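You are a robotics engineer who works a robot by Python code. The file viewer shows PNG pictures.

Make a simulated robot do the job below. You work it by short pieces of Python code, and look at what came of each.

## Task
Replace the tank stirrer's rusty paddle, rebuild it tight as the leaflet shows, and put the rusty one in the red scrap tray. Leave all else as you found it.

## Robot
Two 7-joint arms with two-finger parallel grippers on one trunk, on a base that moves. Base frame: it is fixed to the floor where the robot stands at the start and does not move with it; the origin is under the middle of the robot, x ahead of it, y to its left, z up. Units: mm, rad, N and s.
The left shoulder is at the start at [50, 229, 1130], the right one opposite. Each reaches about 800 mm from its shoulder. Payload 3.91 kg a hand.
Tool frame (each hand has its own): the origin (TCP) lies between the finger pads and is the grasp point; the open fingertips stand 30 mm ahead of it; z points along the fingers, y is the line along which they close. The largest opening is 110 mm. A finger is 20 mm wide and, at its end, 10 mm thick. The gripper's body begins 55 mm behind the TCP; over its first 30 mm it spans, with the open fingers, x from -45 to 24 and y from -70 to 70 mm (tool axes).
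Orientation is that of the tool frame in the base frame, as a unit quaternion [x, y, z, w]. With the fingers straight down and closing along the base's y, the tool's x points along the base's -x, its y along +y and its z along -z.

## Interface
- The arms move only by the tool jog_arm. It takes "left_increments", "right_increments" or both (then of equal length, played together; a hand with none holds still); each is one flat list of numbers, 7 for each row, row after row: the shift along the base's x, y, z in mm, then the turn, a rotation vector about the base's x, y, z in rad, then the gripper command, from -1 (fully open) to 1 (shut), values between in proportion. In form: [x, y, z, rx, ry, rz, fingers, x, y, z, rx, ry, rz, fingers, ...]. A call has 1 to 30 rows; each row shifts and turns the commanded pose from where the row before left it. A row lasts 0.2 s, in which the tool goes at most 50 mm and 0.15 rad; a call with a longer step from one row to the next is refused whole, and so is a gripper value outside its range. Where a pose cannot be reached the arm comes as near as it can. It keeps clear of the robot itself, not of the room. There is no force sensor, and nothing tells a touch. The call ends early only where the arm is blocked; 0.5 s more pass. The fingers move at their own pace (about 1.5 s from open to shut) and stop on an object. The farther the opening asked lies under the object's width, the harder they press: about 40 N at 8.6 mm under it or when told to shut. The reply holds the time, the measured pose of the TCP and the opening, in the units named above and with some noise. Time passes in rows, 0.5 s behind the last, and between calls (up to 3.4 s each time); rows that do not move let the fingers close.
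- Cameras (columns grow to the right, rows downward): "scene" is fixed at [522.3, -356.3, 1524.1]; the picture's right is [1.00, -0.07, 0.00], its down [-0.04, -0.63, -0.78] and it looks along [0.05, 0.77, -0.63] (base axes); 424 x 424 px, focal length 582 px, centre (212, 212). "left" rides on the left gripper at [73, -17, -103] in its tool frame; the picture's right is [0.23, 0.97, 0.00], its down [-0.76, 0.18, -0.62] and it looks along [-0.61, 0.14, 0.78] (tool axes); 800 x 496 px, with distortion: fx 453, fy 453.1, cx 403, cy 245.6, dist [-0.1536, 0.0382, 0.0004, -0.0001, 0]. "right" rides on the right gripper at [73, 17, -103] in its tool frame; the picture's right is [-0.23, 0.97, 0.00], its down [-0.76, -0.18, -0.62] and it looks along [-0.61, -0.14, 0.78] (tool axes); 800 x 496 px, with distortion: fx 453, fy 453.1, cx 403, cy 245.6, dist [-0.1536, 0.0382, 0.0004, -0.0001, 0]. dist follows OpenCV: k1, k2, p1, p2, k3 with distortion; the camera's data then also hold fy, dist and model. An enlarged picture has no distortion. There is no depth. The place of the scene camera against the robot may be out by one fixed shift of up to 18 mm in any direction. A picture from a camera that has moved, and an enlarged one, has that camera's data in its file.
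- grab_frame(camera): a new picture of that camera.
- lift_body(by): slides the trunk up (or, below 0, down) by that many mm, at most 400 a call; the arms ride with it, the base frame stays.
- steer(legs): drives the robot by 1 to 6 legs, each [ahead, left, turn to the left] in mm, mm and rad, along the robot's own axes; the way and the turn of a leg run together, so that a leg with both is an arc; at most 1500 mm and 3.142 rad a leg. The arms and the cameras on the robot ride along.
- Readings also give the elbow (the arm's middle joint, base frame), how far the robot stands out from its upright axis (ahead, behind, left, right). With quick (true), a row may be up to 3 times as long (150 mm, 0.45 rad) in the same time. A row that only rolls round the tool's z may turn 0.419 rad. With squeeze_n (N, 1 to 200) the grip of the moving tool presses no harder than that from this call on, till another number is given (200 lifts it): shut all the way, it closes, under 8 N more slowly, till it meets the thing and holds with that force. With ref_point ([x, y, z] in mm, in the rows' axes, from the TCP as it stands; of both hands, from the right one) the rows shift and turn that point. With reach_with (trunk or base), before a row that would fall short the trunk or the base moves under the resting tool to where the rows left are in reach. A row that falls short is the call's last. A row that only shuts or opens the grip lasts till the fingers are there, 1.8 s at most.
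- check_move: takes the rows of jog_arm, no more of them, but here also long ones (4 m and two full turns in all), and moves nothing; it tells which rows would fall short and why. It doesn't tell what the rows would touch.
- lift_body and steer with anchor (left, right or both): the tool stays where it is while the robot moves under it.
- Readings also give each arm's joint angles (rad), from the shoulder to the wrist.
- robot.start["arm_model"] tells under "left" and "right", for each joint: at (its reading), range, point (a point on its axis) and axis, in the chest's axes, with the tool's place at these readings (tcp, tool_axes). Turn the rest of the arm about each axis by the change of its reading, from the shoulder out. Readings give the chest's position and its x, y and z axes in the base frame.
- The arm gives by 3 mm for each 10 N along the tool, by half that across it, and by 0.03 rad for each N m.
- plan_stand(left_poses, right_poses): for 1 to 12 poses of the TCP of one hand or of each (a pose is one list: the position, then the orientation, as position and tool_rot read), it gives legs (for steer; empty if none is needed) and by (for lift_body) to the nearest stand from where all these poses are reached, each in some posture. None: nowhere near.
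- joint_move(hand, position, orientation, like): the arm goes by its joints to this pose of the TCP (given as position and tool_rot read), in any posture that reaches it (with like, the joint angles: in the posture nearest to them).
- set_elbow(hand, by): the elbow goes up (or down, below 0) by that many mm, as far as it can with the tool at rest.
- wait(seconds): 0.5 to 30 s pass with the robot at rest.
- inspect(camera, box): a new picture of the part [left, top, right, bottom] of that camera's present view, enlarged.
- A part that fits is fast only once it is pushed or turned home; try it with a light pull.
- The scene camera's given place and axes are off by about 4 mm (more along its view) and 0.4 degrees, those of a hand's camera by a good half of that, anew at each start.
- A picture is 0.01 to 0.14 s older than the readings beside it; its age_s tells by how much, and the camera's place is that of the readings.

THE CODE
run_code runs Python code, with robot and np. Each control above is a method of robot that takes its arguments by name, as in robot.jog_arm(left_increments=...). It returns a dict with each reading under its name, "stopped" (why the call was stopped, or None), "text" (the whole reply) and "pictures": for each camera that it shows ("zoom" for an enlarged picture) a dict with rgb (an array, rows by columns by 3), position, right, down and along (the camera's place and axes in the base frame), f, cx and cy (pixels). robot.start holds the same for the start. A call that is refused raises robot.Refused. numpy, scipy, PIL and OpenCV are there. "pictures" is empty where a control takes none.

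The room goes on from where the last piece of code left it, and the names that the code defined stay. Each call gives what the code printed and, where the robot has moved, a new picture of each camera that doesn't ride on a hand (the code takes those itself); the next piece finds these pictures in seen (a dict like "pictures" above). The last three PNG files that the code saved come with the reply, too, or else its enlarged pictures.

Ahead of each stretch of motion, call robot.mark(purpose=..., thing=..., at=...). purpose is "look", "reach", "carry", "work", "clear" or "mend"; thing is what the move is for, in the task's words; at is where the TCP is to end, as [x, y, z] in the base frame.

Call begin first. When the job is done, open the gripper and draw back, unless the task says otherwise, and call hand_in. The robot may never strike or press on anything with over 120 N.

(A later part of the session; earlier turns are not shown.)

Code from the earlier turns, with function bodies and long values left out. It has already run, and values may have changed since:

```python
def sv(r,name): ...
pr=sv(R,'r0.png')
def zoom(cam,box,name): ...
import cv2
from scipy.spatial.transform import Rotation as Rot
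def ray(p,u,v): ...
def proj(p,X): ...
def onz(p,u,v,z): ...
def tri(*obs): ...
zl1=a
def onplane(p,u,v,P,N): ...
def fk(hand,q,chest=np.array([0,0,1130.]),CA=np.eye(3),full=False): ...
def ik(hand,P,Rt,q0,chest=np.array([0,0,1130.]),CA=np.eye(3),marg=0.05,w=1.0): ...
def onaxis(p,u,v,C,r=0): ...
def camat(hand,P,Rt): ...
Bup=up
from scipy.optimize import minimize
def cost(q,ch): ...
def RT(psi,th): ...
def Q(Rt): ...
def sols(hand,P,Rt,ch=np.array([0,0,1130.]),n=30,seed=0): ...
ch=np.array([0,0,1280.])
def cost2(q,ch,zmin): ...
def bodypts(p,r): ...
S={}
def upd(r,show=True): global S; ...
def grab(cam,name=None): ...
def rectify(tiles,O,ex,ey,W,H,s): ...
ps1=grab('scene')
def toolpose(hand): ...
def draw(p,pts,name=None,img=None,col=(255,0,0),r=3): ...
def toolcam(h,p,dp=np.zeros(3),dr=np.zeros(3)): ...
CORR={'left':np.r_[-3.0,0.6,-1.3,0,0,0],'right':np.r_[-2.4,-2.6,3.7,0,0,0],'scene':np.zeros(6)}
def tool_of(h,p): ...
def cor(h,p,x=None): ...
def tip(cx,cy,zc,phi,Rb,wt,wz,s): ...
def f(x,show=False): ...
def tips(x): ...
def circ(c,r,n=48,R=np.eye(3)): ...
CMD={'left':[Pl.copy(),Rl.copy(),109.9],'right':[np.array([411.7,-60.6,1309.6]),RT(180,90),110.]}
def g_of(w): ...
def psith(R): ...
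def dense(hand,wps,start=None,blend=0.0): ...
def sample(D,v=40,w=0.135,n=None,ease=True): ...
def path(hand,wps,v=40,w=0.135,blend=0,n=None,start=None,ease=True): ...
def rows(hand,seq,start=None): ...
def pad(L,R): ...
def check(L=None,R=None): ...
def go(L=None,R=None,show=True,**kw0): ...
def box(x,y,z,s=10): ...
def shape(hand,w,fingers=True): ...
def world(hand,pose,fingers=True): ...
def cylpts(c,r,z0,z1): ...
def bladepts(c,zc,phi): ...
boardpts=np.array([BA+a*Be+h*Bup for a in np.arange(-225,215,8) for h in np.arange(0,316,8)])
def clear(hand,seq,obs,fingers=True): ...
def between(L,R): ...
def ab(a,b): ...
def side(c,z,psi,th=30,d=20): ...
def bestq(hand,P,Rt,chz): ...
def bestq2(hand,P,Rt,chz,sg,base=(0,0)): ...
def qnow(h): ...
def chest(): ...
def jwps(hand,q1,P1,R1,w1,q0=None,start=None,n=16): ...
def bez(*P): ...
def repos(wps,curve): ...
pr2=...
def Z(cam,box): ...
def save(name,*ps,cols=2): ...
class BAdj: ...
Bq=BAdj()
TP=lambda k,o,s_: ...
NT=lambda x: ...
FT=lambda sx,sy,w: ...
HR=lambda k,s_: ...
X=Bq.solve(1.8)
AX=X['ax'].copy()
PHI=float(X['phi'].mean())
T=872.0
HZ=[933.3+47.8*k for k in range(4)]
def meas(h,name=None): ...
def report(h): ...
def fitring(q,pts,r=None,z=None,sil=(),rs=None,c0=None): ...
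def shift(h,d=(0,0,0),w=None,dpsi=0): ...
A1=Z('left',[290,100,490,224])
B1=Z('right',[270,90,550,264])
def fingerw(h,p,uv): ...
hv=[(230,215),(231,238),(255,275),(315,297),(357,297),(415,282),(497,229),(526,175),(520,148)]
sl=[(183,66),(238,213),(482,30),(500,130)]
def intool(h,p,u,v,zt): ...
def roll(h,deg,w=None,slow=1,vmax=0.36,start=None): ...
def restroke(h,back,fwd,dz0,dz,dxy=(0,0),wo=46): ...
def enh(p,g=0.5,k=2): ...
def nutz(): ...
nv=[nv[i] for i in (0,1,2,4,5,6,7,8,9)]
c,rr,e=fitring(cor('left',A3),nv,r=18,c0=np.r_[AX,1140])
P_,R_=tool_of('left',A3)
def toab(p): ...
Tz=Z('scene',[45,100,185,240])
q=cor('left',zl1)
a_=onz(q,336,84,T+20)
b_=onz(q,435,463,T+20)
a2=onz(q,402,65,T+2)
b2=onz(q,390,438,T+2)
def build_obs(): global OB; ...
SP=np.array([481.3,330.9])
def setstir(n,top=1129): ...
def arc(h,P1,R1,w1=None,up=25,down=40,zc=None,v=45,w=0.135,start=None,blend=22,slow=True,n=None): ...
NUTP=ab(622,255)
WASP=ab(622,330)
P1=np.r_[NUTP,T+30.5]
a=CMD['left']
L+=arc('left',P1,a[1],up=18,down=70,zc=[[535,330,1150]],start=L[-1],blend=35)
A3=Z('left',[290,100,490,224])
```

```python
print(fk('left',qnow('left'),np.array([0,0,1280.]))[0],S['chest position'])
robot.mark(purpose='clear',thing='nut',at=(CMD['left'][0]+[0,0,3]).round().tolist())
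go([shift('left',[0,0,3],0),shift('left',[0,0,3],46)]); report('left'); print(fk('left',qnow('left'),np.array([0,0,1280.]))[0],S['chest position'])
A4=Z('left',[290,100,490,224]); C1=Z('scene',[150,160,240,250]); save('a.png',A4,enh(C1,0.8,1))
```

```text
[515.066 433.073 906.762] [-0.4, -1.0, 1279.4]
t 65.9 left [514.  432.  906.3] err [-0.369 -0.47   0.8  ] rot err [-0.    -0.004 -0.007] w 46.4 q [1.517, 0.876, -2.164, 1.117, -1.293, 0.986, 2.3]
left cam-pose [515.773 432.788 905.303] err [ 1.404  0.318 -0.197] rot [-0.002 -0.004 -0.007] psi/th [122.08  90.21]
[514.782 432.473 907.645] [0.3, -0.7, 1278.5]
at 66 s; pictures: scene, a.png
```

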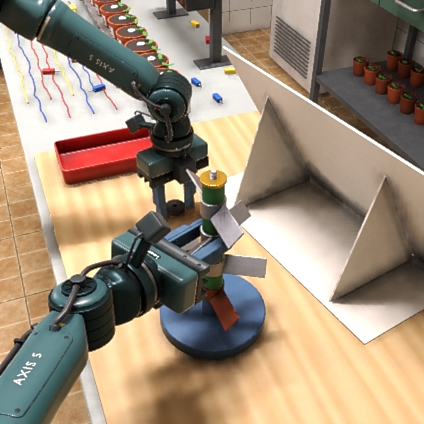

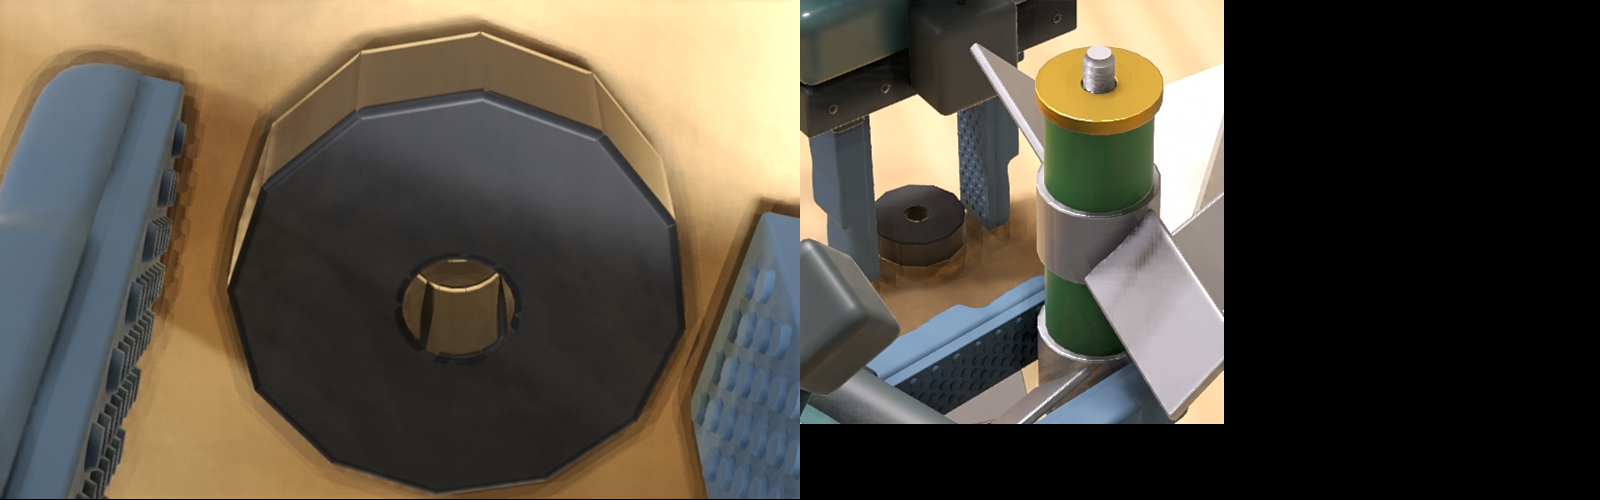

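```python
A5=Z('left',[580,100,720,187]); A6=Z('left',[500,260,640,347]); A7=Z('left',[0,160,220,297]); C2=Z('scene',[188,155,238,205])
save('a.png',A5,A6,A7,C2)
nv=[(484,91),(603,131),(676,226),(685,327),(639,418),(550,480),(437,493),(330,462),(254,391),(227,291),(263,189),(357,108)]
q=cor('left',A4); c,rr,e=fitring(q,nv,r=18,c0=np.r_[NUTP,885]); P_,R_=tool_of('left',A4); print('nut',c,rr,e,R_.T@(c-P_))
for t_,b_ in (((484,95),(481,33)),((603,134),(593,73)),((358,112),(360,52))):
    Xt=onz(q,*t_,c[2]); print(onaxis(q,*b_,Xt))
print('scene nut',onz(cor('scene',C1),117,213,c[2]), tri((cor('scene',C1),117,213),(q,458,308)))
```

```text
nut [515.042 433.853 887.099] 18.0 0.21 [ 1.357 -0.095 18.2  ]
[503.799 447.487 875.716]
[512.067 451.564 876.213]
[498.14  440.001 876.325]
scene nut [513.915 436.145 887.099] (array([514.136, 434.463, 888.536]), [0.2, 0.2])
at 66 s; pictures: a.png
```

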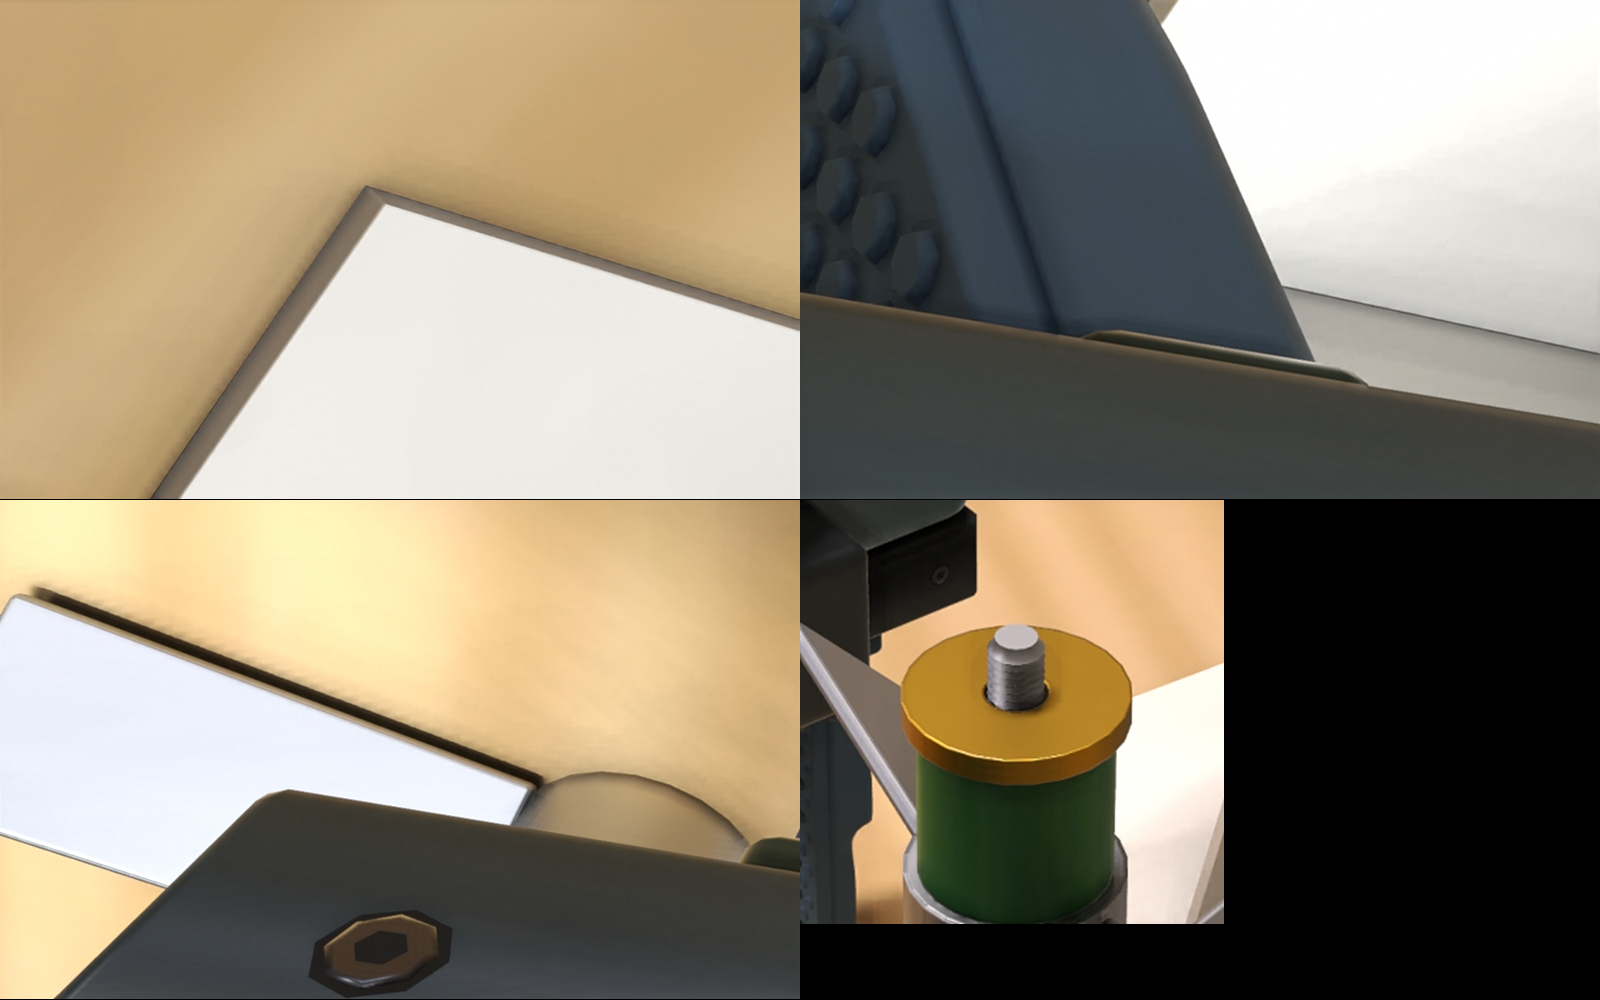

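```python
for k in list(Bq.pri):
    if isinstance(k,tuple): Bq.pri[k]=(Bq.pri[k][0],np.array([.65,.65,.65,.0013,.0013,.0013]))
def view(s,h,p):
    if h=='scene': return None
    k=('v',h)+tuple(np.round(p['position'],1)); s.P(k,np.zeros(6),[.65,.65,.65,.0013,.0013,.0013]); return k
BAdj.view=view
Bq.pt('left',A5,384,204,lambda x:x['K2'],0.3,'K2'); Bq.P('T',[876]); Bq.pt('left',A5,367,186,lambda x:np.r_[x['K2'][:2],x['T']],0.3,'K2b')
Bq.P('nt',[515,434,11]);
for u,v in nv: Bq.ring('left',A4,u,v,lambda x:(x['nt'][0],x['nt'][1],x['T'][0]+x['nt'][2]-0.4,x['nut'][1]),0.2,'nt')
for u,v in ((481,33),(593,73),(360,52)): Bq.ring('left',A4,u,v,lambda x:(x['nt'][0],x['nt'][1],x['T'][0]+0.4,x['nut'][1]),0.2,'ntb')
Bq.pt('scene',C1,117,213,lambda x:np.r_[x['nt'][:2],x['T']+x['nt'][2]],0.4,'nt')
for u,v in hv: Bq.ring('right',B1,u,v,HR(2,1),0.25,'hub2c')
for u,v in sl: Bq.sil('right',B1,u,v,lambda x:(*x['ax'],x['hub'][1]),0.2,'spc')
nv1=[(442,121),(570,150),(657,227),(677,335),(565,497),(267,440),(231,361),(250,233),(322,158)]
for u,v in nv1[:4]+nv1[5:]: Bq.ring('left',A1,u,v,lambda x:(*x['ax'],x['nut'][0]-0.4,x['nut'][1]),0.25,'n1')
X=Bq.solve(2.2)
for h in CORR: CORR[h]=X[h].copy()
AX=X['ax'].copy(); T=float(X['T'][0]); HZ=[X['z0'][0]+X['z0'][1]*k for k in range(4)]
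q=cor('scene',C2); c3=np.r_[AX,0]
print('stud top',onaxis(q,216,137,c3),'washer top ctr',onaxis(q,216.5,193,c3),'front top',onaxis(q,216,260,c3,16),'front bot',onaxis(q,216,284,c3,16),'l/r',onaxis(q,101,195,c3),onaxis(q,332,193,c3),'stud',onaxis(q,187,170,c3),onaxis(q,245,170,c3),'hole',onaxis(q,183,193,c3),onaxis(q,250,193,c3))
```

```text
cost 43.57059203094534 300
left [-3.4008, 0.1901, 0.3954, -0.0037, -0.0053, -0.001] +- [0.433, 0.264, 0.544, 0.001, 0.002, 0.001]
right [-3.0378, -2.8204, 5.1164, 0.0, -0.0023, -0.0005] +- [0.417, 0.24, 0.539, 0.001, 0.002, 0.001]
scene [0.1713, 4.1956, -7.8565, -0.0049, -0.0054, 0.0001] +- [1.538, 2.302, 1.624, 0.002, 0.002, 0.002]
ax [563.809, 194.6943] +- [0.463, 0.356]
z0 [932.5227, 47.8582] +- [0.764, 0.165]
phi [-72.5882, -72.8878, -72.5717, -72.8252] +- [0.275, 0.361, 0.227, 0.225]
blade [69.3773, 9.0113, 8.5273] +- [0.209, 0.146, 0.207]
nut [1132.5954, 18.0624, 17.5491] +- [0.62, 0.099, 0.367]
fin [9.8147, 0.9037, 29.8016, -0.1561] +- [0.061, 0.177, 0.309, 0.268]
K1 [768.3237, 131.9263, 873.7772] +- [0.974, 0.53, 1.098]
K2 [564.7368, 498.9329, 875.4258] +- [0.608, 0.687, 0.885]
G1 [737.4397, 210.5541, 873.159] +- [0.899, 0.589, 1.133]
G2 [613.9356, 430.4351, 875.2973] +- [0.71, 0.987, 1.239]
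hub [15.9163, 13.9704, 10.8483] +- [0.129, 0.087, 0.132]
sp [482.2732, 330.7342, 891.9422] +- [0.695, 0.576, 1.138]
T [873.8515] +- [0.967]
nt [515.945, 433.594, 12.5284] +- [0.581, 0.593, 0.499]
stud top [ 563.746  194.699 1126.213] washer top ctr [ 563.883  194.689 1116.814] front top [ 562.691  178.733 1117.335] front bot [ 562.72   178.731 1113.289] l/r [ 548.065  195.43  1116.631] [ 579.623  193.036 1117.325] stud [ 559.834  194.966 1120.671] [ 567.734  194.369 1120.758] hole [ 559.3    194.998 1116.791] [ 568.46   194.303 1116.894]
at 66 s; pictures: none, as the robot has not moved
```

```python
T=875.0; build_obs(); OB['nut']=cylpts(NUTP,18,T,T+11); OB['spare']=np.vstack([cylpts(SP,16,T,T+22),bladepts(SP,T+11,14.45)]); setstir(4,1126)
P1=np.r_[AX+[0,-0.7],1142.5]; R1=RT(62,90)
L=arc('left',P1,R1,46,up=70,down=35,zc=[[537,325,1185]],blend=35)
clear('left',L[1:],OB); between(L,[CMD['right'][:2]+[33]]); check(L)
robot.mark(purpose='reach',thing='washer',at=P1.round().tolist())
go(L); report('left')
A1=Z('left',[290,80,490,204]); C2=Z('scene',[180,150,250,220]); save('a.png',A1,C2)
```

```text
left 14 {'board': (np.float64(42.9), 2), 'tray': (np.float64(135.2), 0), 'pen': (np.float64(315.1), 13), 'nut': (np.float64(51.8), 0), 'spare': (np.float64(70.9), 0), 'stir': (np.float64(14.0), 13), 'minz': np.float64(937.6)}
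between hands 64.4 14
every row is in reach
t 69.4 left [ 564.8  194.3 1142.6] err [0.991 0.306 0.1  ] rot err [ 0.002  0.001 -0.003] w 46.4 q [1.871, 0.515, -1.916, 1.244, -1.26, 1.478, 1.751]
left cam-pose [ 565.593  195.303 1142.319] err [ 1.784  1.309 -0.181] rot [ 0.     0.001 -0.001] psi/th [61.92 90.03]
at 69 s; pictures: scene, a.png
```

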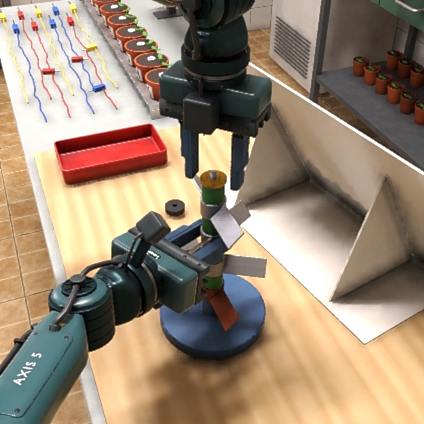

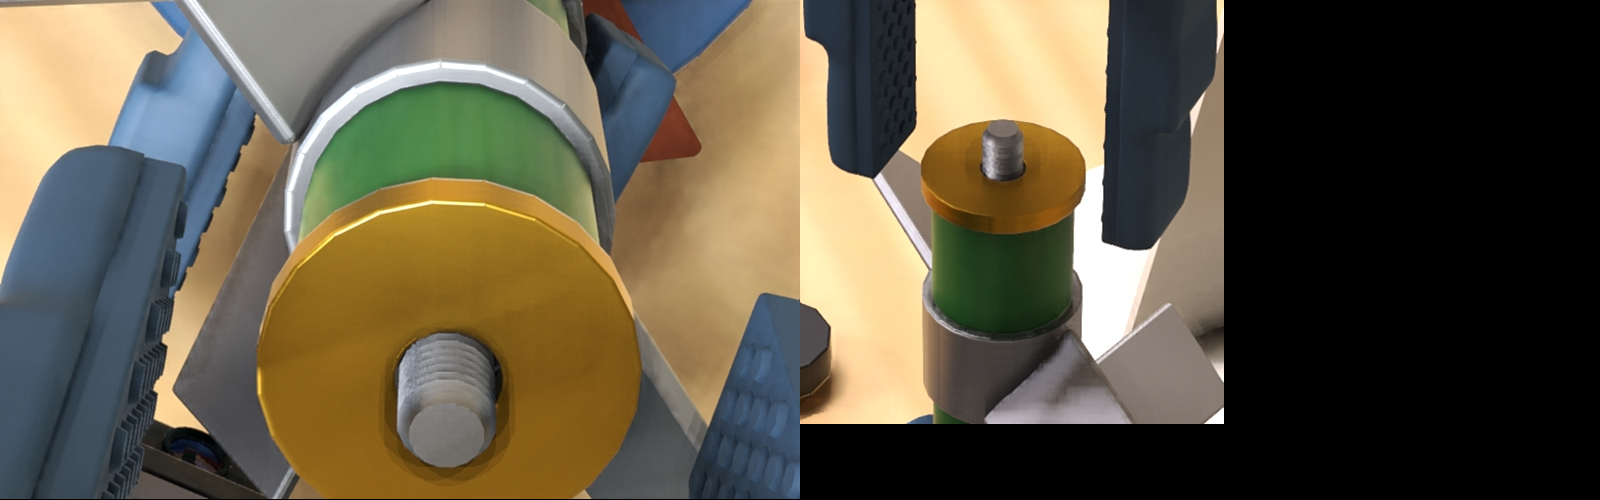

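```python
wv=[(430,201),(480,202),(530,218),(572,246),(606,287),(640,365),(630,428),(590,489),(262,405),(257,350),(289,274),(337,227),(383,206)]
q=cor('left',A1); P_,R_=tool_of('left',A1)
for kw in (dict(r=16),dict(r=15.8),dict(z=1117)):
    c,rr,e=fitring(q,wv,c0=np.r_[AX,1117],**kw); print(c,rr,e,R_.T@(c-P_))
print(tri((q,446,433),(cor('scene',C2),203,128)))
Pc=P_+np.r_[AX-c[:2],0]
pts=[Pc+R_@np.array([sx*9.8,sy*24.1,29.8]) for sx in(1,-1) for sy in(1,-1)]
print(proj(cor('scene',C2),pts))
save('a.png',cv2.resize(draw(cor('scene',C2),np.vstack([pts,circ(np.r_[AX,1117],16,16)]),r=2),None,fx=2,fy=2))
```

```text
[ 564.427  193.524 1117.053] 16.0 0.54 [-2.104 -0.157 25.267]
[ 564.667  194.412 1118.651] 15.8 0.54 [-1.208 -0.365 23.669]
[ 564.422  193.501 1117.   ] 16.0 0.54 [-2.126 -0.15  25.32 ]
(array([ 564.179,  194.375, 1126.387]), [0.4, 0.4])
[[342.277 183.771]
 [116.107 123.092]
 [302.913 239.647]
 [ 73.018 176.504]]
at 69 s; pictures: a.png
```

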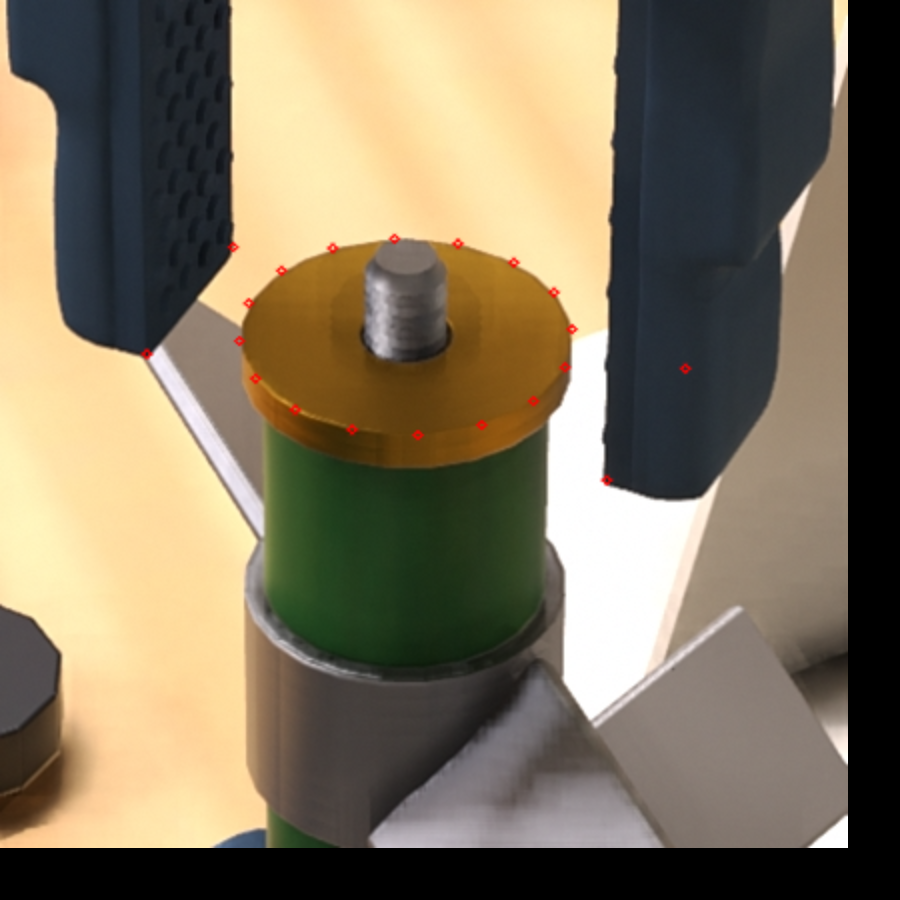

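```python
d=CMD['left'][1]@np.array([-1.6,-0.15,0])
robot.mark(purpose='reach',thing='washer',at=(CMD['left'][0]+d).round().tolist())
go([shift('left',d,40),shift('left',d,36),shift('left',d,0)]); print(S['left_width'])
a=CMD['left']; P1=np.r_[WASP,905.3]; R1=RT(5,90)
L=[[a[0]+[0,0,3],a[1],0],[a[0]+[0,0,9],a[1],0],[a[0]+[0,0,18],a[1],0]]
L+=arc('left',P1,R1,up=18,down=70,zc=[[525,345,1160]],start=L[-1],blend=35)
PSI_R=47.3
Pg,Rg=side(AX,HZ[3]+29,PSI_R,30,20); b=CMD['right']
R=[[b[0],b[1],0]]*3+[[b[0],b[1],48]]*3
R+=path('right',[(b[0]-62*b[1][:,2],b[1],48),(Pg-55*Rg[:,2],Rg,46),(Pg,Rg,44)],v=32,blend=22,start=R[-1])
OB['sp4']=cylpts(AX,14,1087,1113)
clear('left',L[3:],OB); clear('right',R[7:],OB); between([p[:2]+[32] for p in L],[p[:2]+[48] for p in R]); check(L,R)
```

```text
t 70.4 left [ 565.   194.1 1142.5] err [2.075 1.448 0.   ] rot err [ 0.002  0.001 -0.003] w 30.8 q [1.871, 0.515, -1.916, 1.248, -1.26, 1.477, 1.752]
30.8
left 14 {'board': (np.float64(4.7), 8), 'tray': (np.float64(51.3), 13), 'pen': (np.float64(353.3), 0), 'nut': (np.float64(40.1), 13), 'spare': (np.float64(105.6), 13), 'stir': (np.float64(18.0), 0), 'sp4': (np.float64(31.0), 0), 'minz': np.float64(875.3)}
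right 7 {'board': (np.float64(163.6), 6), 'tray': (np.float64(399.8), 0), 'pen': (np.float64(160.6), 0), 'nut': (np.float64(264.1), 0), 'spare': (np.float64(181.5), 0), 'stir': (np.float64(6.5), 6), 'sp4': (np.float64(8.2), 6), 'minz': np.float64(1005.2)}
between hands 65.9 0
every row is in reach
at 70 s; pictures: scene
```

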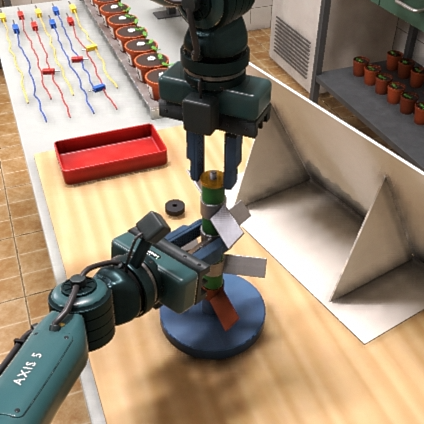

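```python
WASP=ab(606,328); P1=np.r_[WASP,905.3]; R1=RT(95,90)
L=[[a[0]+[0,0,3],a[1],0],[a[0]+[0,0,9],a[1],0],[a[0]+[0,0,18],a[1],0]]
L+=arc('left',P1,R1,up=18,down=70,zc=[[510,345,1155]],start=L[-1],blend=35)
clear('left',L[3:],OB); between([p[:2]+[32] for p in L],[p[:2]+[48] for p in R]); r=check(L,R)
robot.mark(purpose='carry',thing='washer',at=P1.round().tolist())
go(L,R); report('left'); report('right')
A2=Z('left',[290,80,490,204]); B1=Z('right',[280,90,560,264]); save('a.png',A2,B1)
```

```text
left 14 {'board': (np.float64(40.5), 7), 'tray': (np.float64(62.4), 12), 'pen': (np.float64(353.1), 0), 'nut': (np.float64(42.8), 13), 'spare': (np.float64(119.9), 13), 'stir': (np.float64(17.7), 0), 'sp4': (np.float64(30.7), 0), 'minz': np.float64(875.3)}
between hands 65.9 0
every row is in reach
t 74.3 left [478.7 496.4 903.9] err [ 1.828 -0.686 -1.4  ] rot err [ 0.003  0.    -0.009] w 30.8 q [1.454, 1.028, -2.079, 1.117, -1.339, 1.004, 1.688]
t 74.3 right [ 552.5  183.5 1115.9] err [0.437 1.535 0.803] rot err [ 0.     0.001 -0.003] w 44.2 q [1.693, -0.007, -1.957, 1.396, 0.653, -0.497, -1.799]
left cam-pose [478.734 497.435 903.587] err [ 1.862  0.349 -1.713] rot [ 0.004  0.002 -0.009] psi/th [94.5  89.78]
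right cam-pose [ 553.86   182.547 1115.478] err [1.798 0.582 0.38 ] rot [ 0.     0.    -0.001] psi/th [47.23 30.01]
at 74 s; pictures: scene, a.png
```

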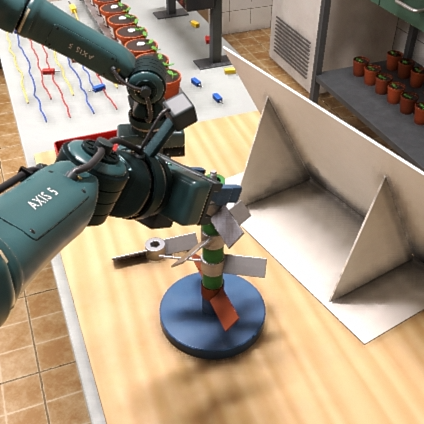

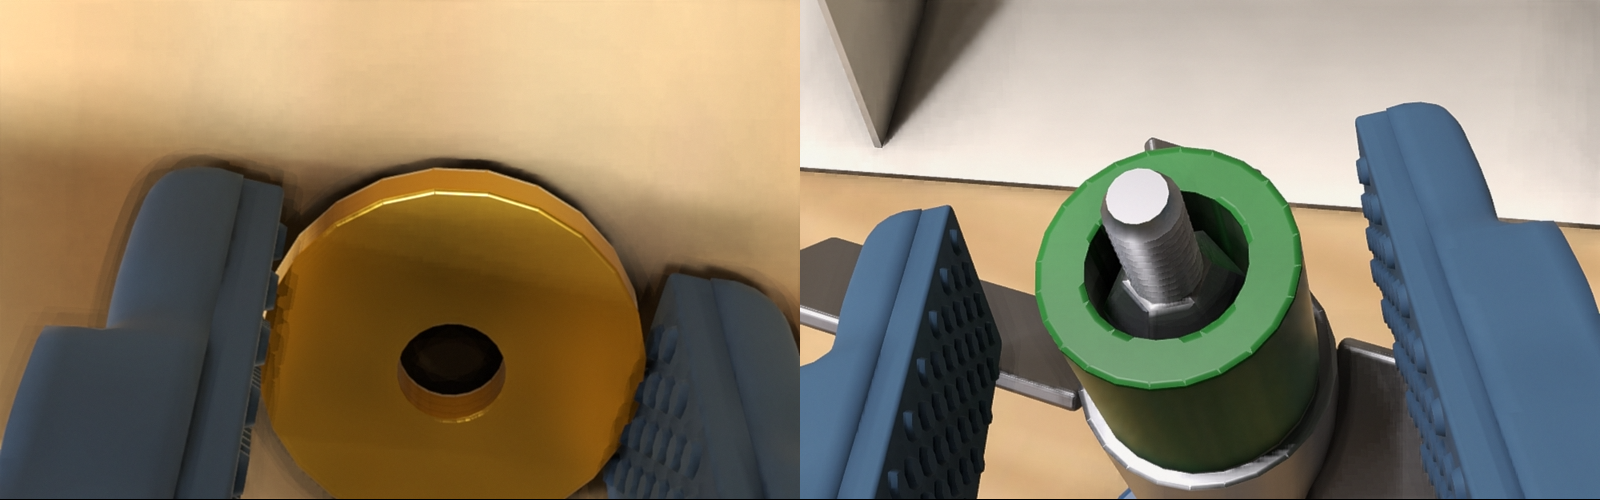

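```python
from scipy.ndimage import map_coordinates, gaussian_filter
def grads(p,s=1.2):
    lab=cv2.cvtColor((((p['rgb']/255.)**0.7)*255).astype(np.uint8),cv2.COLOR_RGB2LAB).astype(np.float32)
    return [(gaussian_filter(lab[...,c],s,order=(0,1)),gaussian_filter(lab[...,c],s,order=(1,0))) for c in range(3)]
def edgescore(G,uv,nrm):
    tot=0
    for gx,gy in G:
        tot=tot+(map_coordinates(gx,[uv[...,1],uv[...,0]],order=1)*nrm[...,0]+map_coordinates(gy,[uv[...,1],uv[...,0]],order=1)*nrm[...,1])**2
    return np.tanh(np.sqrt(tot)/6)
def autoring(h,p,c0,r,rng_=4.0,fitz=False,mask=None,zr=3):
    q=cor(h,p); G=grads(p); c0=np.array(c0,float)
    def sc(c,G=G):
        pts=circ(c,r,96); uv=proj(q,pts); t=np.roll(uv,-1,0)-np.roll(uv,1,0); n=np.stack([t[:,1],-t[:,0]],1); n/=np.linalg.norm(n,axis=1)[:,None]
        s=edgescore(G,uv,n); return s.mean() if mask is None else s[mask].mean()
    G2=grads(p,2.0); best=max(((sc(c0+[dx,dy,0],G2),dx,dy) for dx in np.arange(-rng_,rng_+.01,0.33) for dy in np.arange(-rng_,rng_+.01,0.33)))
    c=c0+[best[1],best[2],0]; dv=(c-q['position']); dv/=abs(dv[2])
    cand=[]
    for dz in (np.arange(-zr,zr+.1,0.5) if fitz else [0]):
        cc=c+dv*dz; s=minimize(lambda x:-sc(cc+np.r_[x,0]),[0,0],method='Nelder-Mead',options=dict(xatol=0.02,fatol=1e-4,initial_simplex=[[0,0],[.15,0],[0,.15]]))
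        cand.append((-s.fun,cc+np.r_[s.x,0]))
    sco,c=max(cand,key=lambda t:t[0]); P_,R_=tool_of(h,p)
    print(h,'ring',c,'score',round(sco,2),'in tool',R_.T@(c-P_))
    return c,draw(q,circ(c,r,24),r=2)
c,im=autoring('right',B1,np.r_[AX,1113],14)
c2,im2=autoring('right',B1,np.r_[AX,1113],14,fitz=True)
print(onz(cor('right',B1),337,196,1126.3), [onz(cor('right',B1),u,v,1113) for u,v in ((285,270),(449,250))])
cw,im3=autoring('left',A2,np.r_[WASP,878],16,fitz=True,rng_=5)
save('a.png',im,im2,im3)
```

```text
right ring [ 564.878  193.216 1113.   ] score 0.99 in tool [ 5.514  0.843 14.5  ]
right ring [ 564.999  193.466 1112.5  ] score 0.99 in tool [ 5.214  0.763 14.98 ]
[ 564.648  193.206 1126.3  ] [array([ 559.401,  199.696, 1113.   ]), array([ 570.93 ,  186.917, 1113.   ])]
left ring [478.804 495.97  877.5  ] score 0.62 in tool [-1.567  0.007 26.082]
at 74 s; pictures: a.png
```

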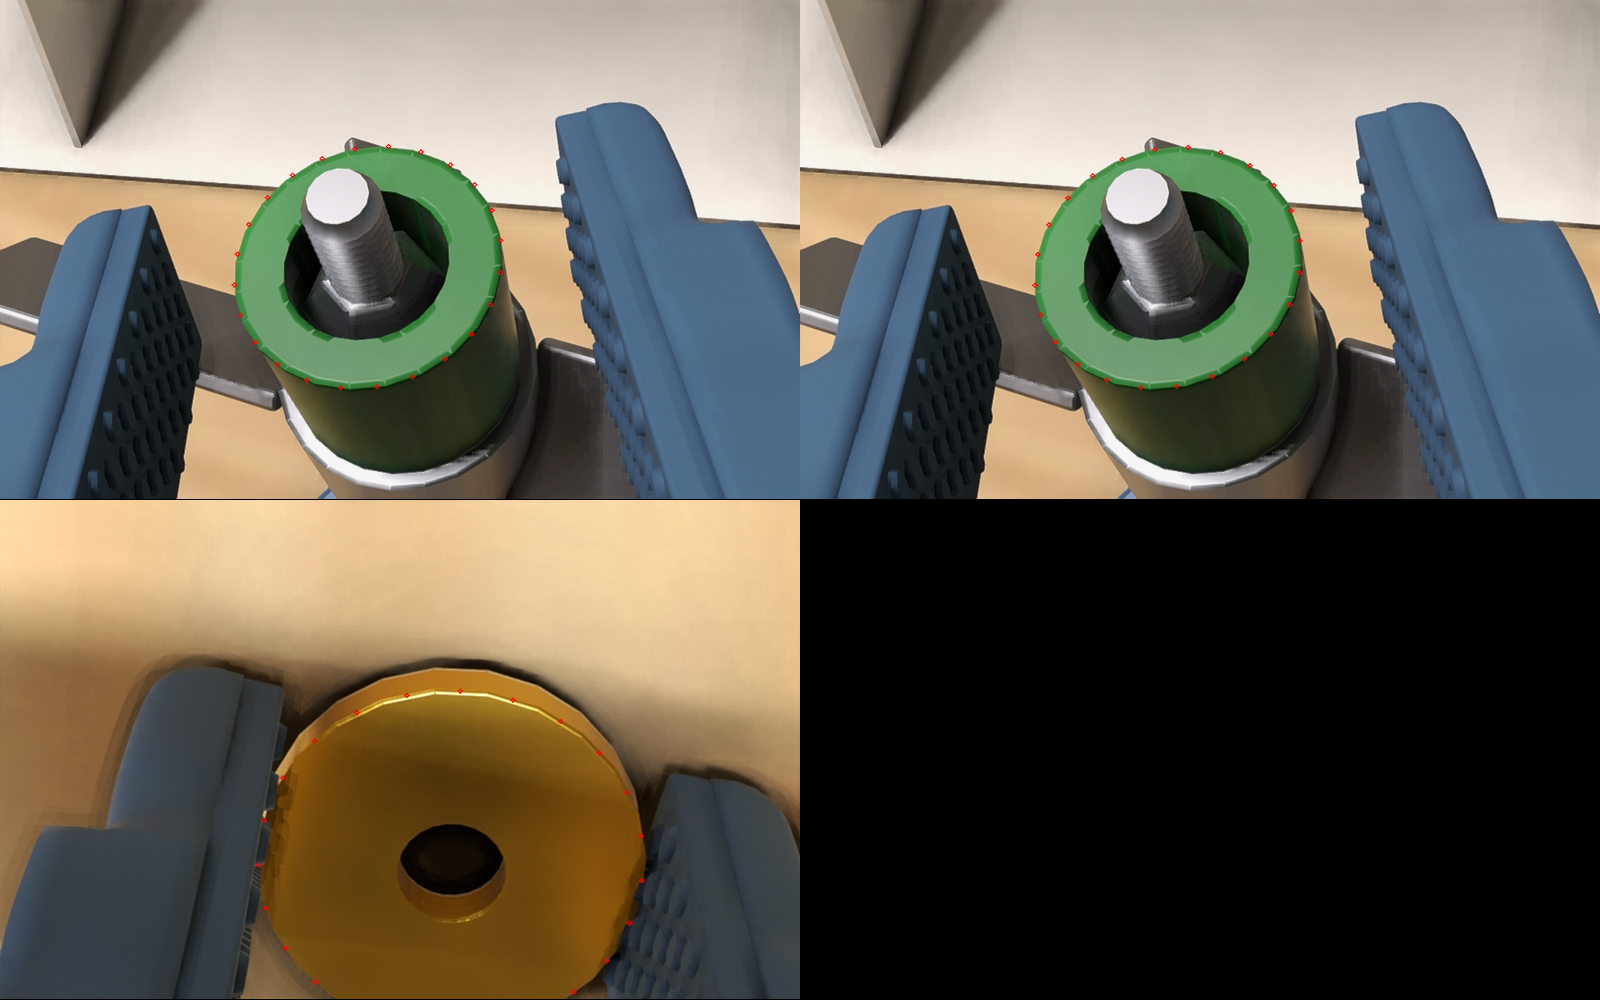

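```python
d=CMD['right'][1]@np.array([0,1.0,0])
robot.mark(purpose='reach',thing='top spacer',at=(CMD['right'][0]+d).round().tolist())
go([shift('left',[0,0,0],0),shift('left',[0,0,0],38),shift('left',[0,0,0],44),shift('left',[0,0,0],44),shift('left',[0,0,0],44)],[shift('right',d,38),shift('right',d,33),shift('right',d,0),shift('right',d,0),shift('right',d,0)])
report('left'); report('right')
A3=Z('left',[290,80,490,204]); B2=Z('right',[280,90,560,264])
c,im=autoring('right',B2,np.r_[AX,1113],14,fitz=True); cw,im3=autoring('left',A3,np.r_[WASP,878],16,fitz=True,rng_=5); save('a.png',im3,im)
```

```text
t 75.8 left [479.2 496.1 903.9] err [ 2.328 -0.986 -1.4  ] rot err [ 0.003  0.    -0.009] w 43.7 q [1.454, 1.026, -2.079, 1.115, -1.339, 1.004, 1.688]
t 75.8 right [ 553.3  182.9 1115.3] err [0.502 1.613 0.203] rot err [ 0.     0.001 -0.003] w 25.5 q [1.693, -0.002, -1.955, 1.4, 0.651, -0.497, -1.799]
left cam-pose [479.131 497.172 903.561] err [ 2.259  0.086 -1.739] rot [ 0.004  0.003 -0.009] psi/th [94.51 89.76]
right cam-pose [ 553.714  181.45  1116.47 ] err [0.917 0.163 1.372] rot [ 0.     0.001 -0.002] psi/th [47.21 30.03]
right ring [ 564.736  193.696 1113.5  ] score 0.91 in tool [ 5.672 -0.229 15.749]
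left ring [478.791 496.8   876.   ] score 0.68 in tool [-0.458 -0.308 27.56 ]
at 76 s; pictures: scene, a.png
```

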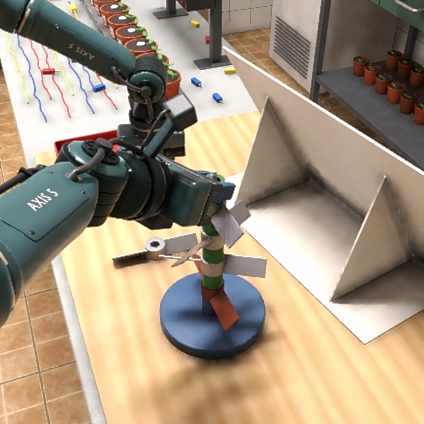

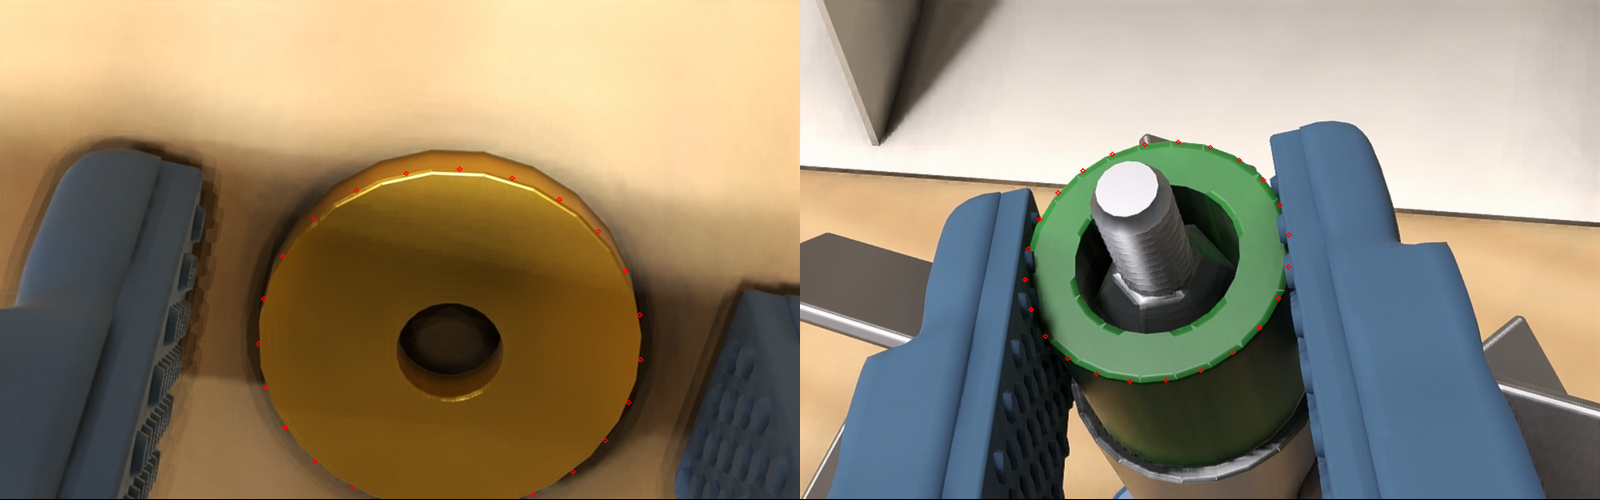

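```python
Bq.obs=[o for o in Bq.obs if o[-1]!='ntb']
X=Bq.solve(2.2)
for h in CORR: CORR[h]=X[h].copy()
AX=X['ax'].copy(); T=872.0; HZ=[X['z0'][0]+X['z0'][1]*k for k in range(4)]; SP=X['sp'][:2].copy(); PHI=float(X['phi'].mean())
build_obs(); OB['nut']=cylpts(NUTP,18,T,T+16); OB['spare']=np.vstack([cylpts(SP,16,T,T+22),bladepts(SP,T+11,14.45)]); setstir(4,1126); OB['washer']=cylpts([478.8,496.8],16,T,T+4)
WASH_POSE=[CMD['left'][0].copy(),CMD['left'][1].copy()]
SPOT={'S4':ab(600,-125),'S3':ab(548,-118),'P3':ab(505,-172),'S2':ab(470,-95)}
Pt,Rt_=side(SPOT['S4'],T+18,20,30,20); b=CMD['right']
R=[[b[0]+[0,0,4],b[1],0],[b[0]+[0,0,16],b[1],0],[b[0]+[0,0,34],b[1],0],[b[0]+[0,0,52],b[1],0]]
R+=arc('right',Pt,Rt_,up=10,down=90,zc=[[570,55,1165]],start=R[-1],blend=40)
Pg,Rg=side(AX,HZ[3]+5,PHI,30,22); Ppre=Pg-55*Rg[:,2]
qL,ep,er=ik('left',Ppre,Rg,np.array([1.4,1.0,-1.5,1.47,-0.7,0.95,-1.2]),ch,w=0.05); print(qL,ep)
a=CMD['left']; st=[a[0]+[0,0,25],a[1],44]
L=[[a[0]+[0,0,8],a[1],44]]+path('left',[st]+repos(jwps('left',qL,Ppre,Rg,48,start=st),bez(st[0],st[0]+[-50,-10,120],[440,400,1200],Ppre-50*Rg[:,2],Ppre))+[(Pg,Rg,46)],start=[a[0]+[0,0,8],a[1],44],w=0.148,blend=10)
clear('left',L[1:],OB); clear('right',[p[:2]+[26] for p in R[3:]],OB); between(L,[p[:2]+[26] for p in R]); r=check(L,R)
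```

```text
cost 33.67089972146838 297
left [-3.3651, 0.2632, 0.5, -0.0033, -0.0056, -0.0008] +- [0.428, 0.262, 0.535, 0.001, 0.001, 0.001]
right [-2.9259, -2.9534, 5.2843, -0.0006, -0.0033, -0.001] +- [0.415, 0.24, 0.532, 0.001, 0.002, 0.001]
scene [1.6122, -0.0487, -8.719, -0.0, -0.0033, 0.0014] +- [1.495, 2.399, 1.616, 0.002, 0.002, 0.002]
ax [563.8053, 194.5627] +- [0.458, 0.356]
z0 [932.7342, 47.8052] +- [0.752, 0.163]
phi [-72.6568, -72.876, -72.5464, -72.8665] +- [0.267, 0.357, 0.229, 0.22]
blade [69.3689, 9.0039, 8.5458] +- [0.206, 0.145, 0.206]
nut [1132.8034, 17.9278, 17.4953] +- [0.617, 0.101, 0.368]
fin [9.8131, 0.8793, 29.8432, -0.1388] +- [0.061, 0.176, 0.296, 0.264]
K1 [767.9846, 131.6288, 874.184] +- [0.956, 0.524, 1.077]
K2 [565.5335, 499.4412, 874.0711] +- [0.606, 0.699, 0.924]
G1 [736.9323, 210.1048, 873.9082] +- [0.874, 0.584, 1.084]
G2 [614.3752, 430.2524, 874.8026] +- [0.701, 0.978, 1.233]
hub [15.8832, 13.9392, 10.8478] +- [0.128, 0.086, 0.132]
sp [481.4405, 330.6245, 893.5548] +- [0.693, 0.577, 1.163]
T [871.2927] +- [1.058]
nt [514.6979, 434.4786, 16.8217] +- [0.595, 0.626, 1.037]
[ 1.354  1.092 -1.469  1.429 -0.653  0.971 -1.318] 1.5947344055288526e-06
left 24 {'board': (np.float64(63.5), 8), 'tray': (np.float64(60.6), 0), 'pen': (np.float64(304.1), 23), 'nut': (np.float64(41.5), 0), 'spare': (np.float64(135.8), 1), 'stir': (np.float64(7.0), 23), 'washer': (np.float64(27.2), 0), 'minz': np.float64(902.8)}
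right 13 {'board': (np.float64(162.9), 0), 'tray': (np.float64(439.9), 0), 'pen': (np.float64(29.9), 12), 'nut': (np.float64(309.3), 12), 'spare': (np.float64(213.5), 12), 'stir': (np.float64(19.5), 0), 'washer': (np.float64(379.5), 12), 'minz': np.float64(876.3)}
between hands 116.0 24
every row is in reach
at 76 s; pictures: scene
```

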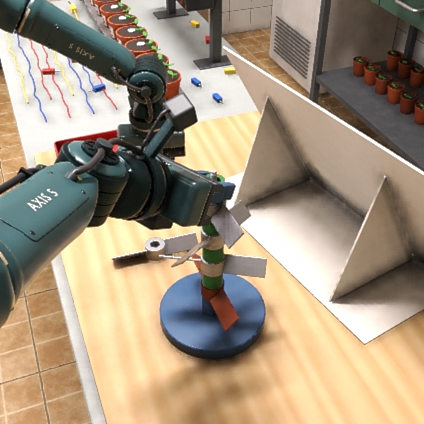

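```python
robot.mark(purpose='carry',thing='top spacer',at=Pt.round().tolist())
go(L,R); report('left'); report('right')
A1=Z('left',[250,90,530,264]); B1=Z('right',[280,90,560,264])
c,im=autoring('left',A1,np.r_[AX,HZ[3]+10.8],15.9,fitz=True); c2,im2=autoring('right',B1,np.r_[SPOT['S4'],T+26],14,fitz=True); save('a.png',im,im2)
```

```text
t 81.3 left [ 558.1  211.  1091.1] err [-0.051 -1.757 -1.05 ] rot err [-0.003 -0.006 -0.003] w 46.9 q [1.351, 0.983, -1.55, 1.415, -0.635, 0.846, -1.34]
t 81.3 right [592.6  61.  899.7] err [-0.449  2.924 -0.3  ] rot err [0.003 0.001 0.003] w 25.5 q [1.192, 0.054, -2.016, 1.136, 0.0, -0.738, -1.283]
left cam-pose [ 557.816  210.089 1091.695] err [-0.335 -2.668 -0.455] rot [-0.002 -0.005 -0.005] psi/th [-73.01  29.8 ]
right cam-pose [594.068  59.145 900.157] err [1.019 1.069 0.157] rot [0.001 0.003 0.001] psi/th [20.08 30.17]
left ring [ 563.931  192.125 1087.45 ] score 0.81 in tool [ 5.74  -0.582 18.569]
right ring [609.813  65.192 896.5  ] score 0.89 in tool [ 5.314 -0.269 16.418]
at 81 s; pictures: scene, a.png
```

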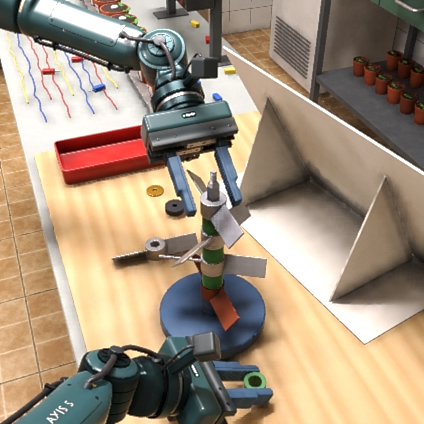

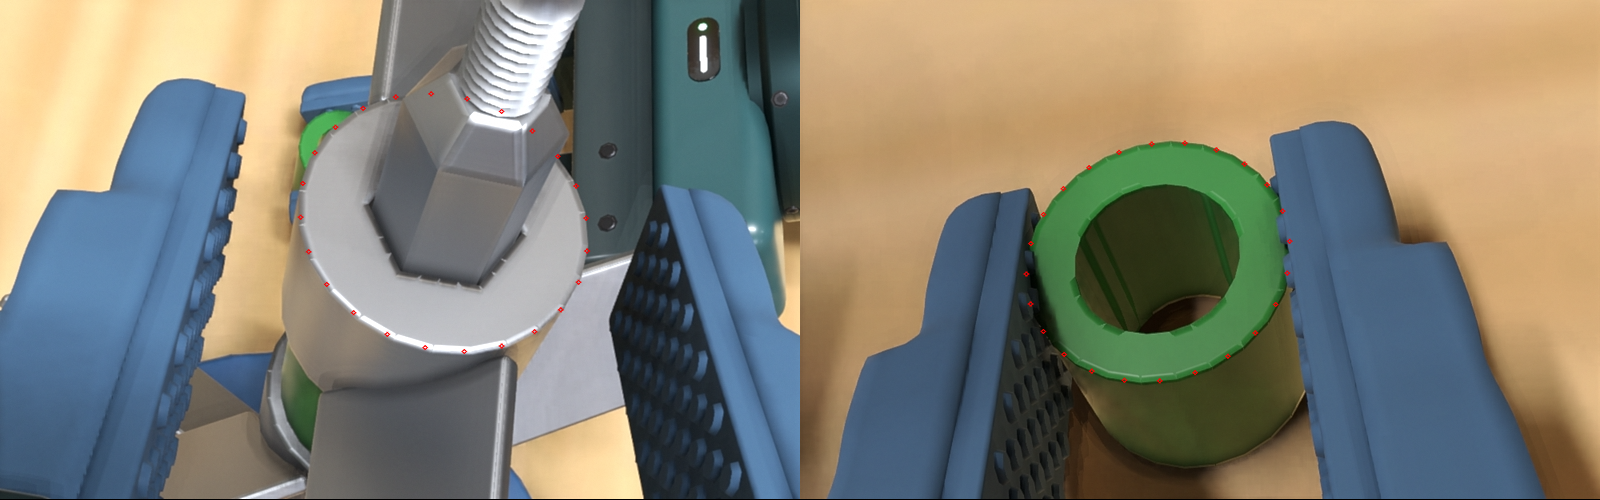

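```python
PICK={}
def closeseq(h,d,w1): return [shift(h,d,w1+6),shift(h,d,w1+2),shift(h,d,0),shift(h,d,0)]
def openseq(h,w=44,d=(0,0,0)): return [shift(h,d,w)]*4
d=CMD['left'][1]@np.array([0.3,-0.7,0])
robot.mark(purpose='reach',thing='top paddle',at=(CMD['left'][0]+d).round().tolist())
go(closeseq('left',d,36),openseq('right'))
PICK['S4']=[CMD['right'][0].copy(),CMD['right'][1].copy()]
A2=Z('left',[250,90,530,264]); B2=Z('right',[280,90,560,264])
c,im=autoring('left',A2,np.r_[AX,HZ[3]+10.8],15.9,fitz=True); c2,im2=autoring('right',B2,np.r_[SPOT['S4'],T+26],14,fitz=True); save('a.png',im,im2)
```

```text
t 82.8 left [ 558.8  211.1 1091.4] err [-0.064 -1.721 -1.01 ] rot err [-0.001 -0.003 -0.006] w 32.8 q [1.353, 0.981, -1.552, 1.41, -0.639, 0.852, -1.339]
t 82.8 right [592.6  60.8 899.8] err [-0.449  2.724 -0.2  ] rot err [0.003 0.001 0.003] w 43.3 q [1.192, 0.054, -2.016, 1.136, 0.0, -0.738, -1.283]
left ring [ 564.993  194.111 1087.45 ] score 0.83 in tool [ 6.149 -0.123 18.354]
right ring [609.692  64.787 896.5  ] score 0.98 in tool [ 5.213 -0.204 16.275]
at 83 s; pictures: scene, a.png
```

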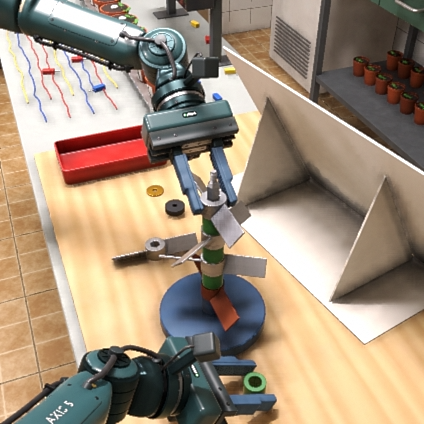

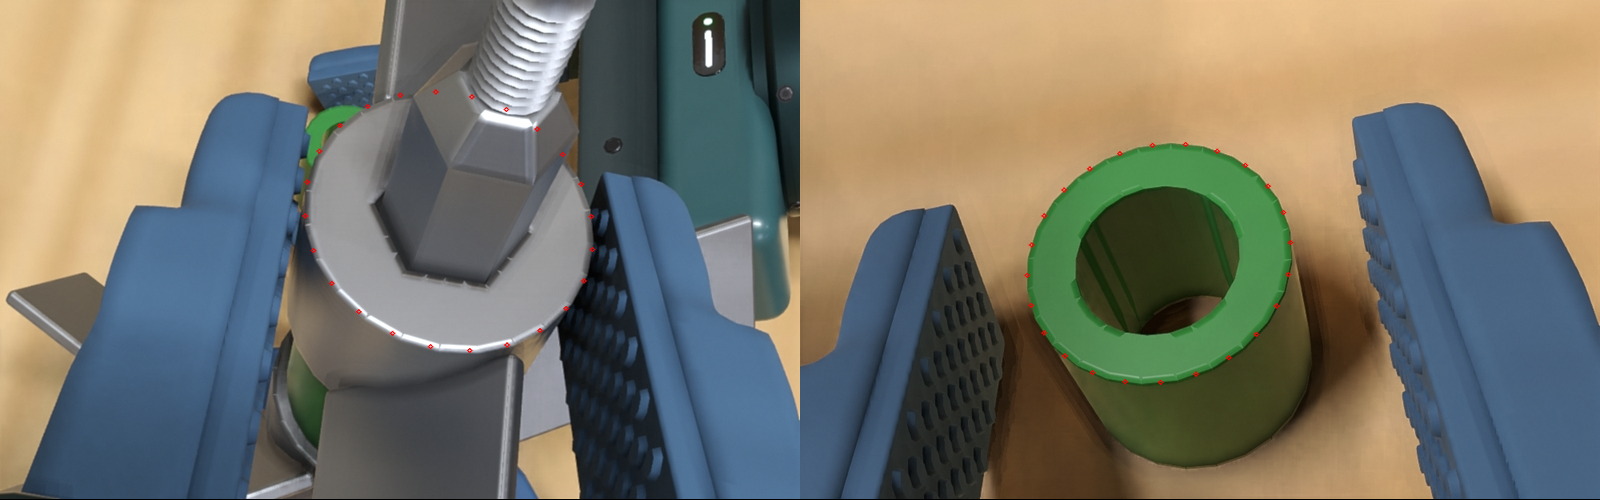

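```python
def lift(h,H,v=22,start=None):
    a=start or CMD[h]; st=[3,8,15]; n=int(np.ceil((H-26-10)/v)); sp=np.array(st+[v]*max(n,0)+[10.]); sp*=H/sp.sum()
    return [[a[0]+[0,0,z],a[1],a[2]] for z in np.cumsum(sp)]
L=lift('left',72,v=14)
Pg,Rg=side(AX,HZ[2]+29,PSI_R,30,20); b=CMD['right']
R=path('right',[(b[0]-45*b[1][:,2]+[0,0,25],b[1],44),(np.array([500,70,1060.]),RT(38,30),44),(Pg-75*Rg[:,2],Rg,44)],v=45,blend=35,n=len(L))
OB['S4']=cylpts([609.5,64.5],14,T,T+26); setstir(3,1126)
clear('right',R,OB); between([p[:2]+[33] for p in L],R); r=check(L,R)
robot.mark(purpose='work',thing='top paddle',at=L[-1][0].round().tolist())
go(L,R); report('left')
A3=Z('left',[250,90,530,264]); c,im=autoring('left',A3,np.r_[AX,HZ[3]+10.8+72],15.9,fitz=True); save('a.png',im,grab('right'))
```

```text
right 8 {'board': (np.float64(182.6), 0), 'tray': (np.float64(433.5), 7), 'pen': (np.float64(36.6), 0), 'nut': (np.float64(311.0), 7), 'spare': (np.float64(218.0), 0), 'stir': (np.float64(25.6), 4), 'washer': (np.float64(371.9), 7), 'S4': (np.float64(8.1), 0), 'minz': np.float64(891.1)}
between hands 51.8 7
every row is in reach
t 84.9 left [ 561.1  213.6 1162.2] err [ 2.236  0.779 -2.21 ] rot err [ 0.004 -0.003 -0.004] w 32.8 q [1.529, 1.007, -1.571, 1.445, -0.66, 0.927, -1.185]
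t 84.9 right [ 508.6  133.1 1104.1] err [ 0.589 -1.    -0.745] rot err [ 0.    -0.     0.002] w 43.3 q [1.726, 0.162, -1.993, 1.714, 0.44, -0.607, -1.593]
left cam-pose [ 561.795  214.91  1163.588] err [ 2.931  2.089 -0.821] rot [-0.    -0.003 -0.003] psi/th [-72.91  29.94]
left ring [ 567.55   196.707 1159.45 ] score 0.97 in tool [ 5.941 -0.139 18.609]
at 85 s; pictures: scene, a.png
```

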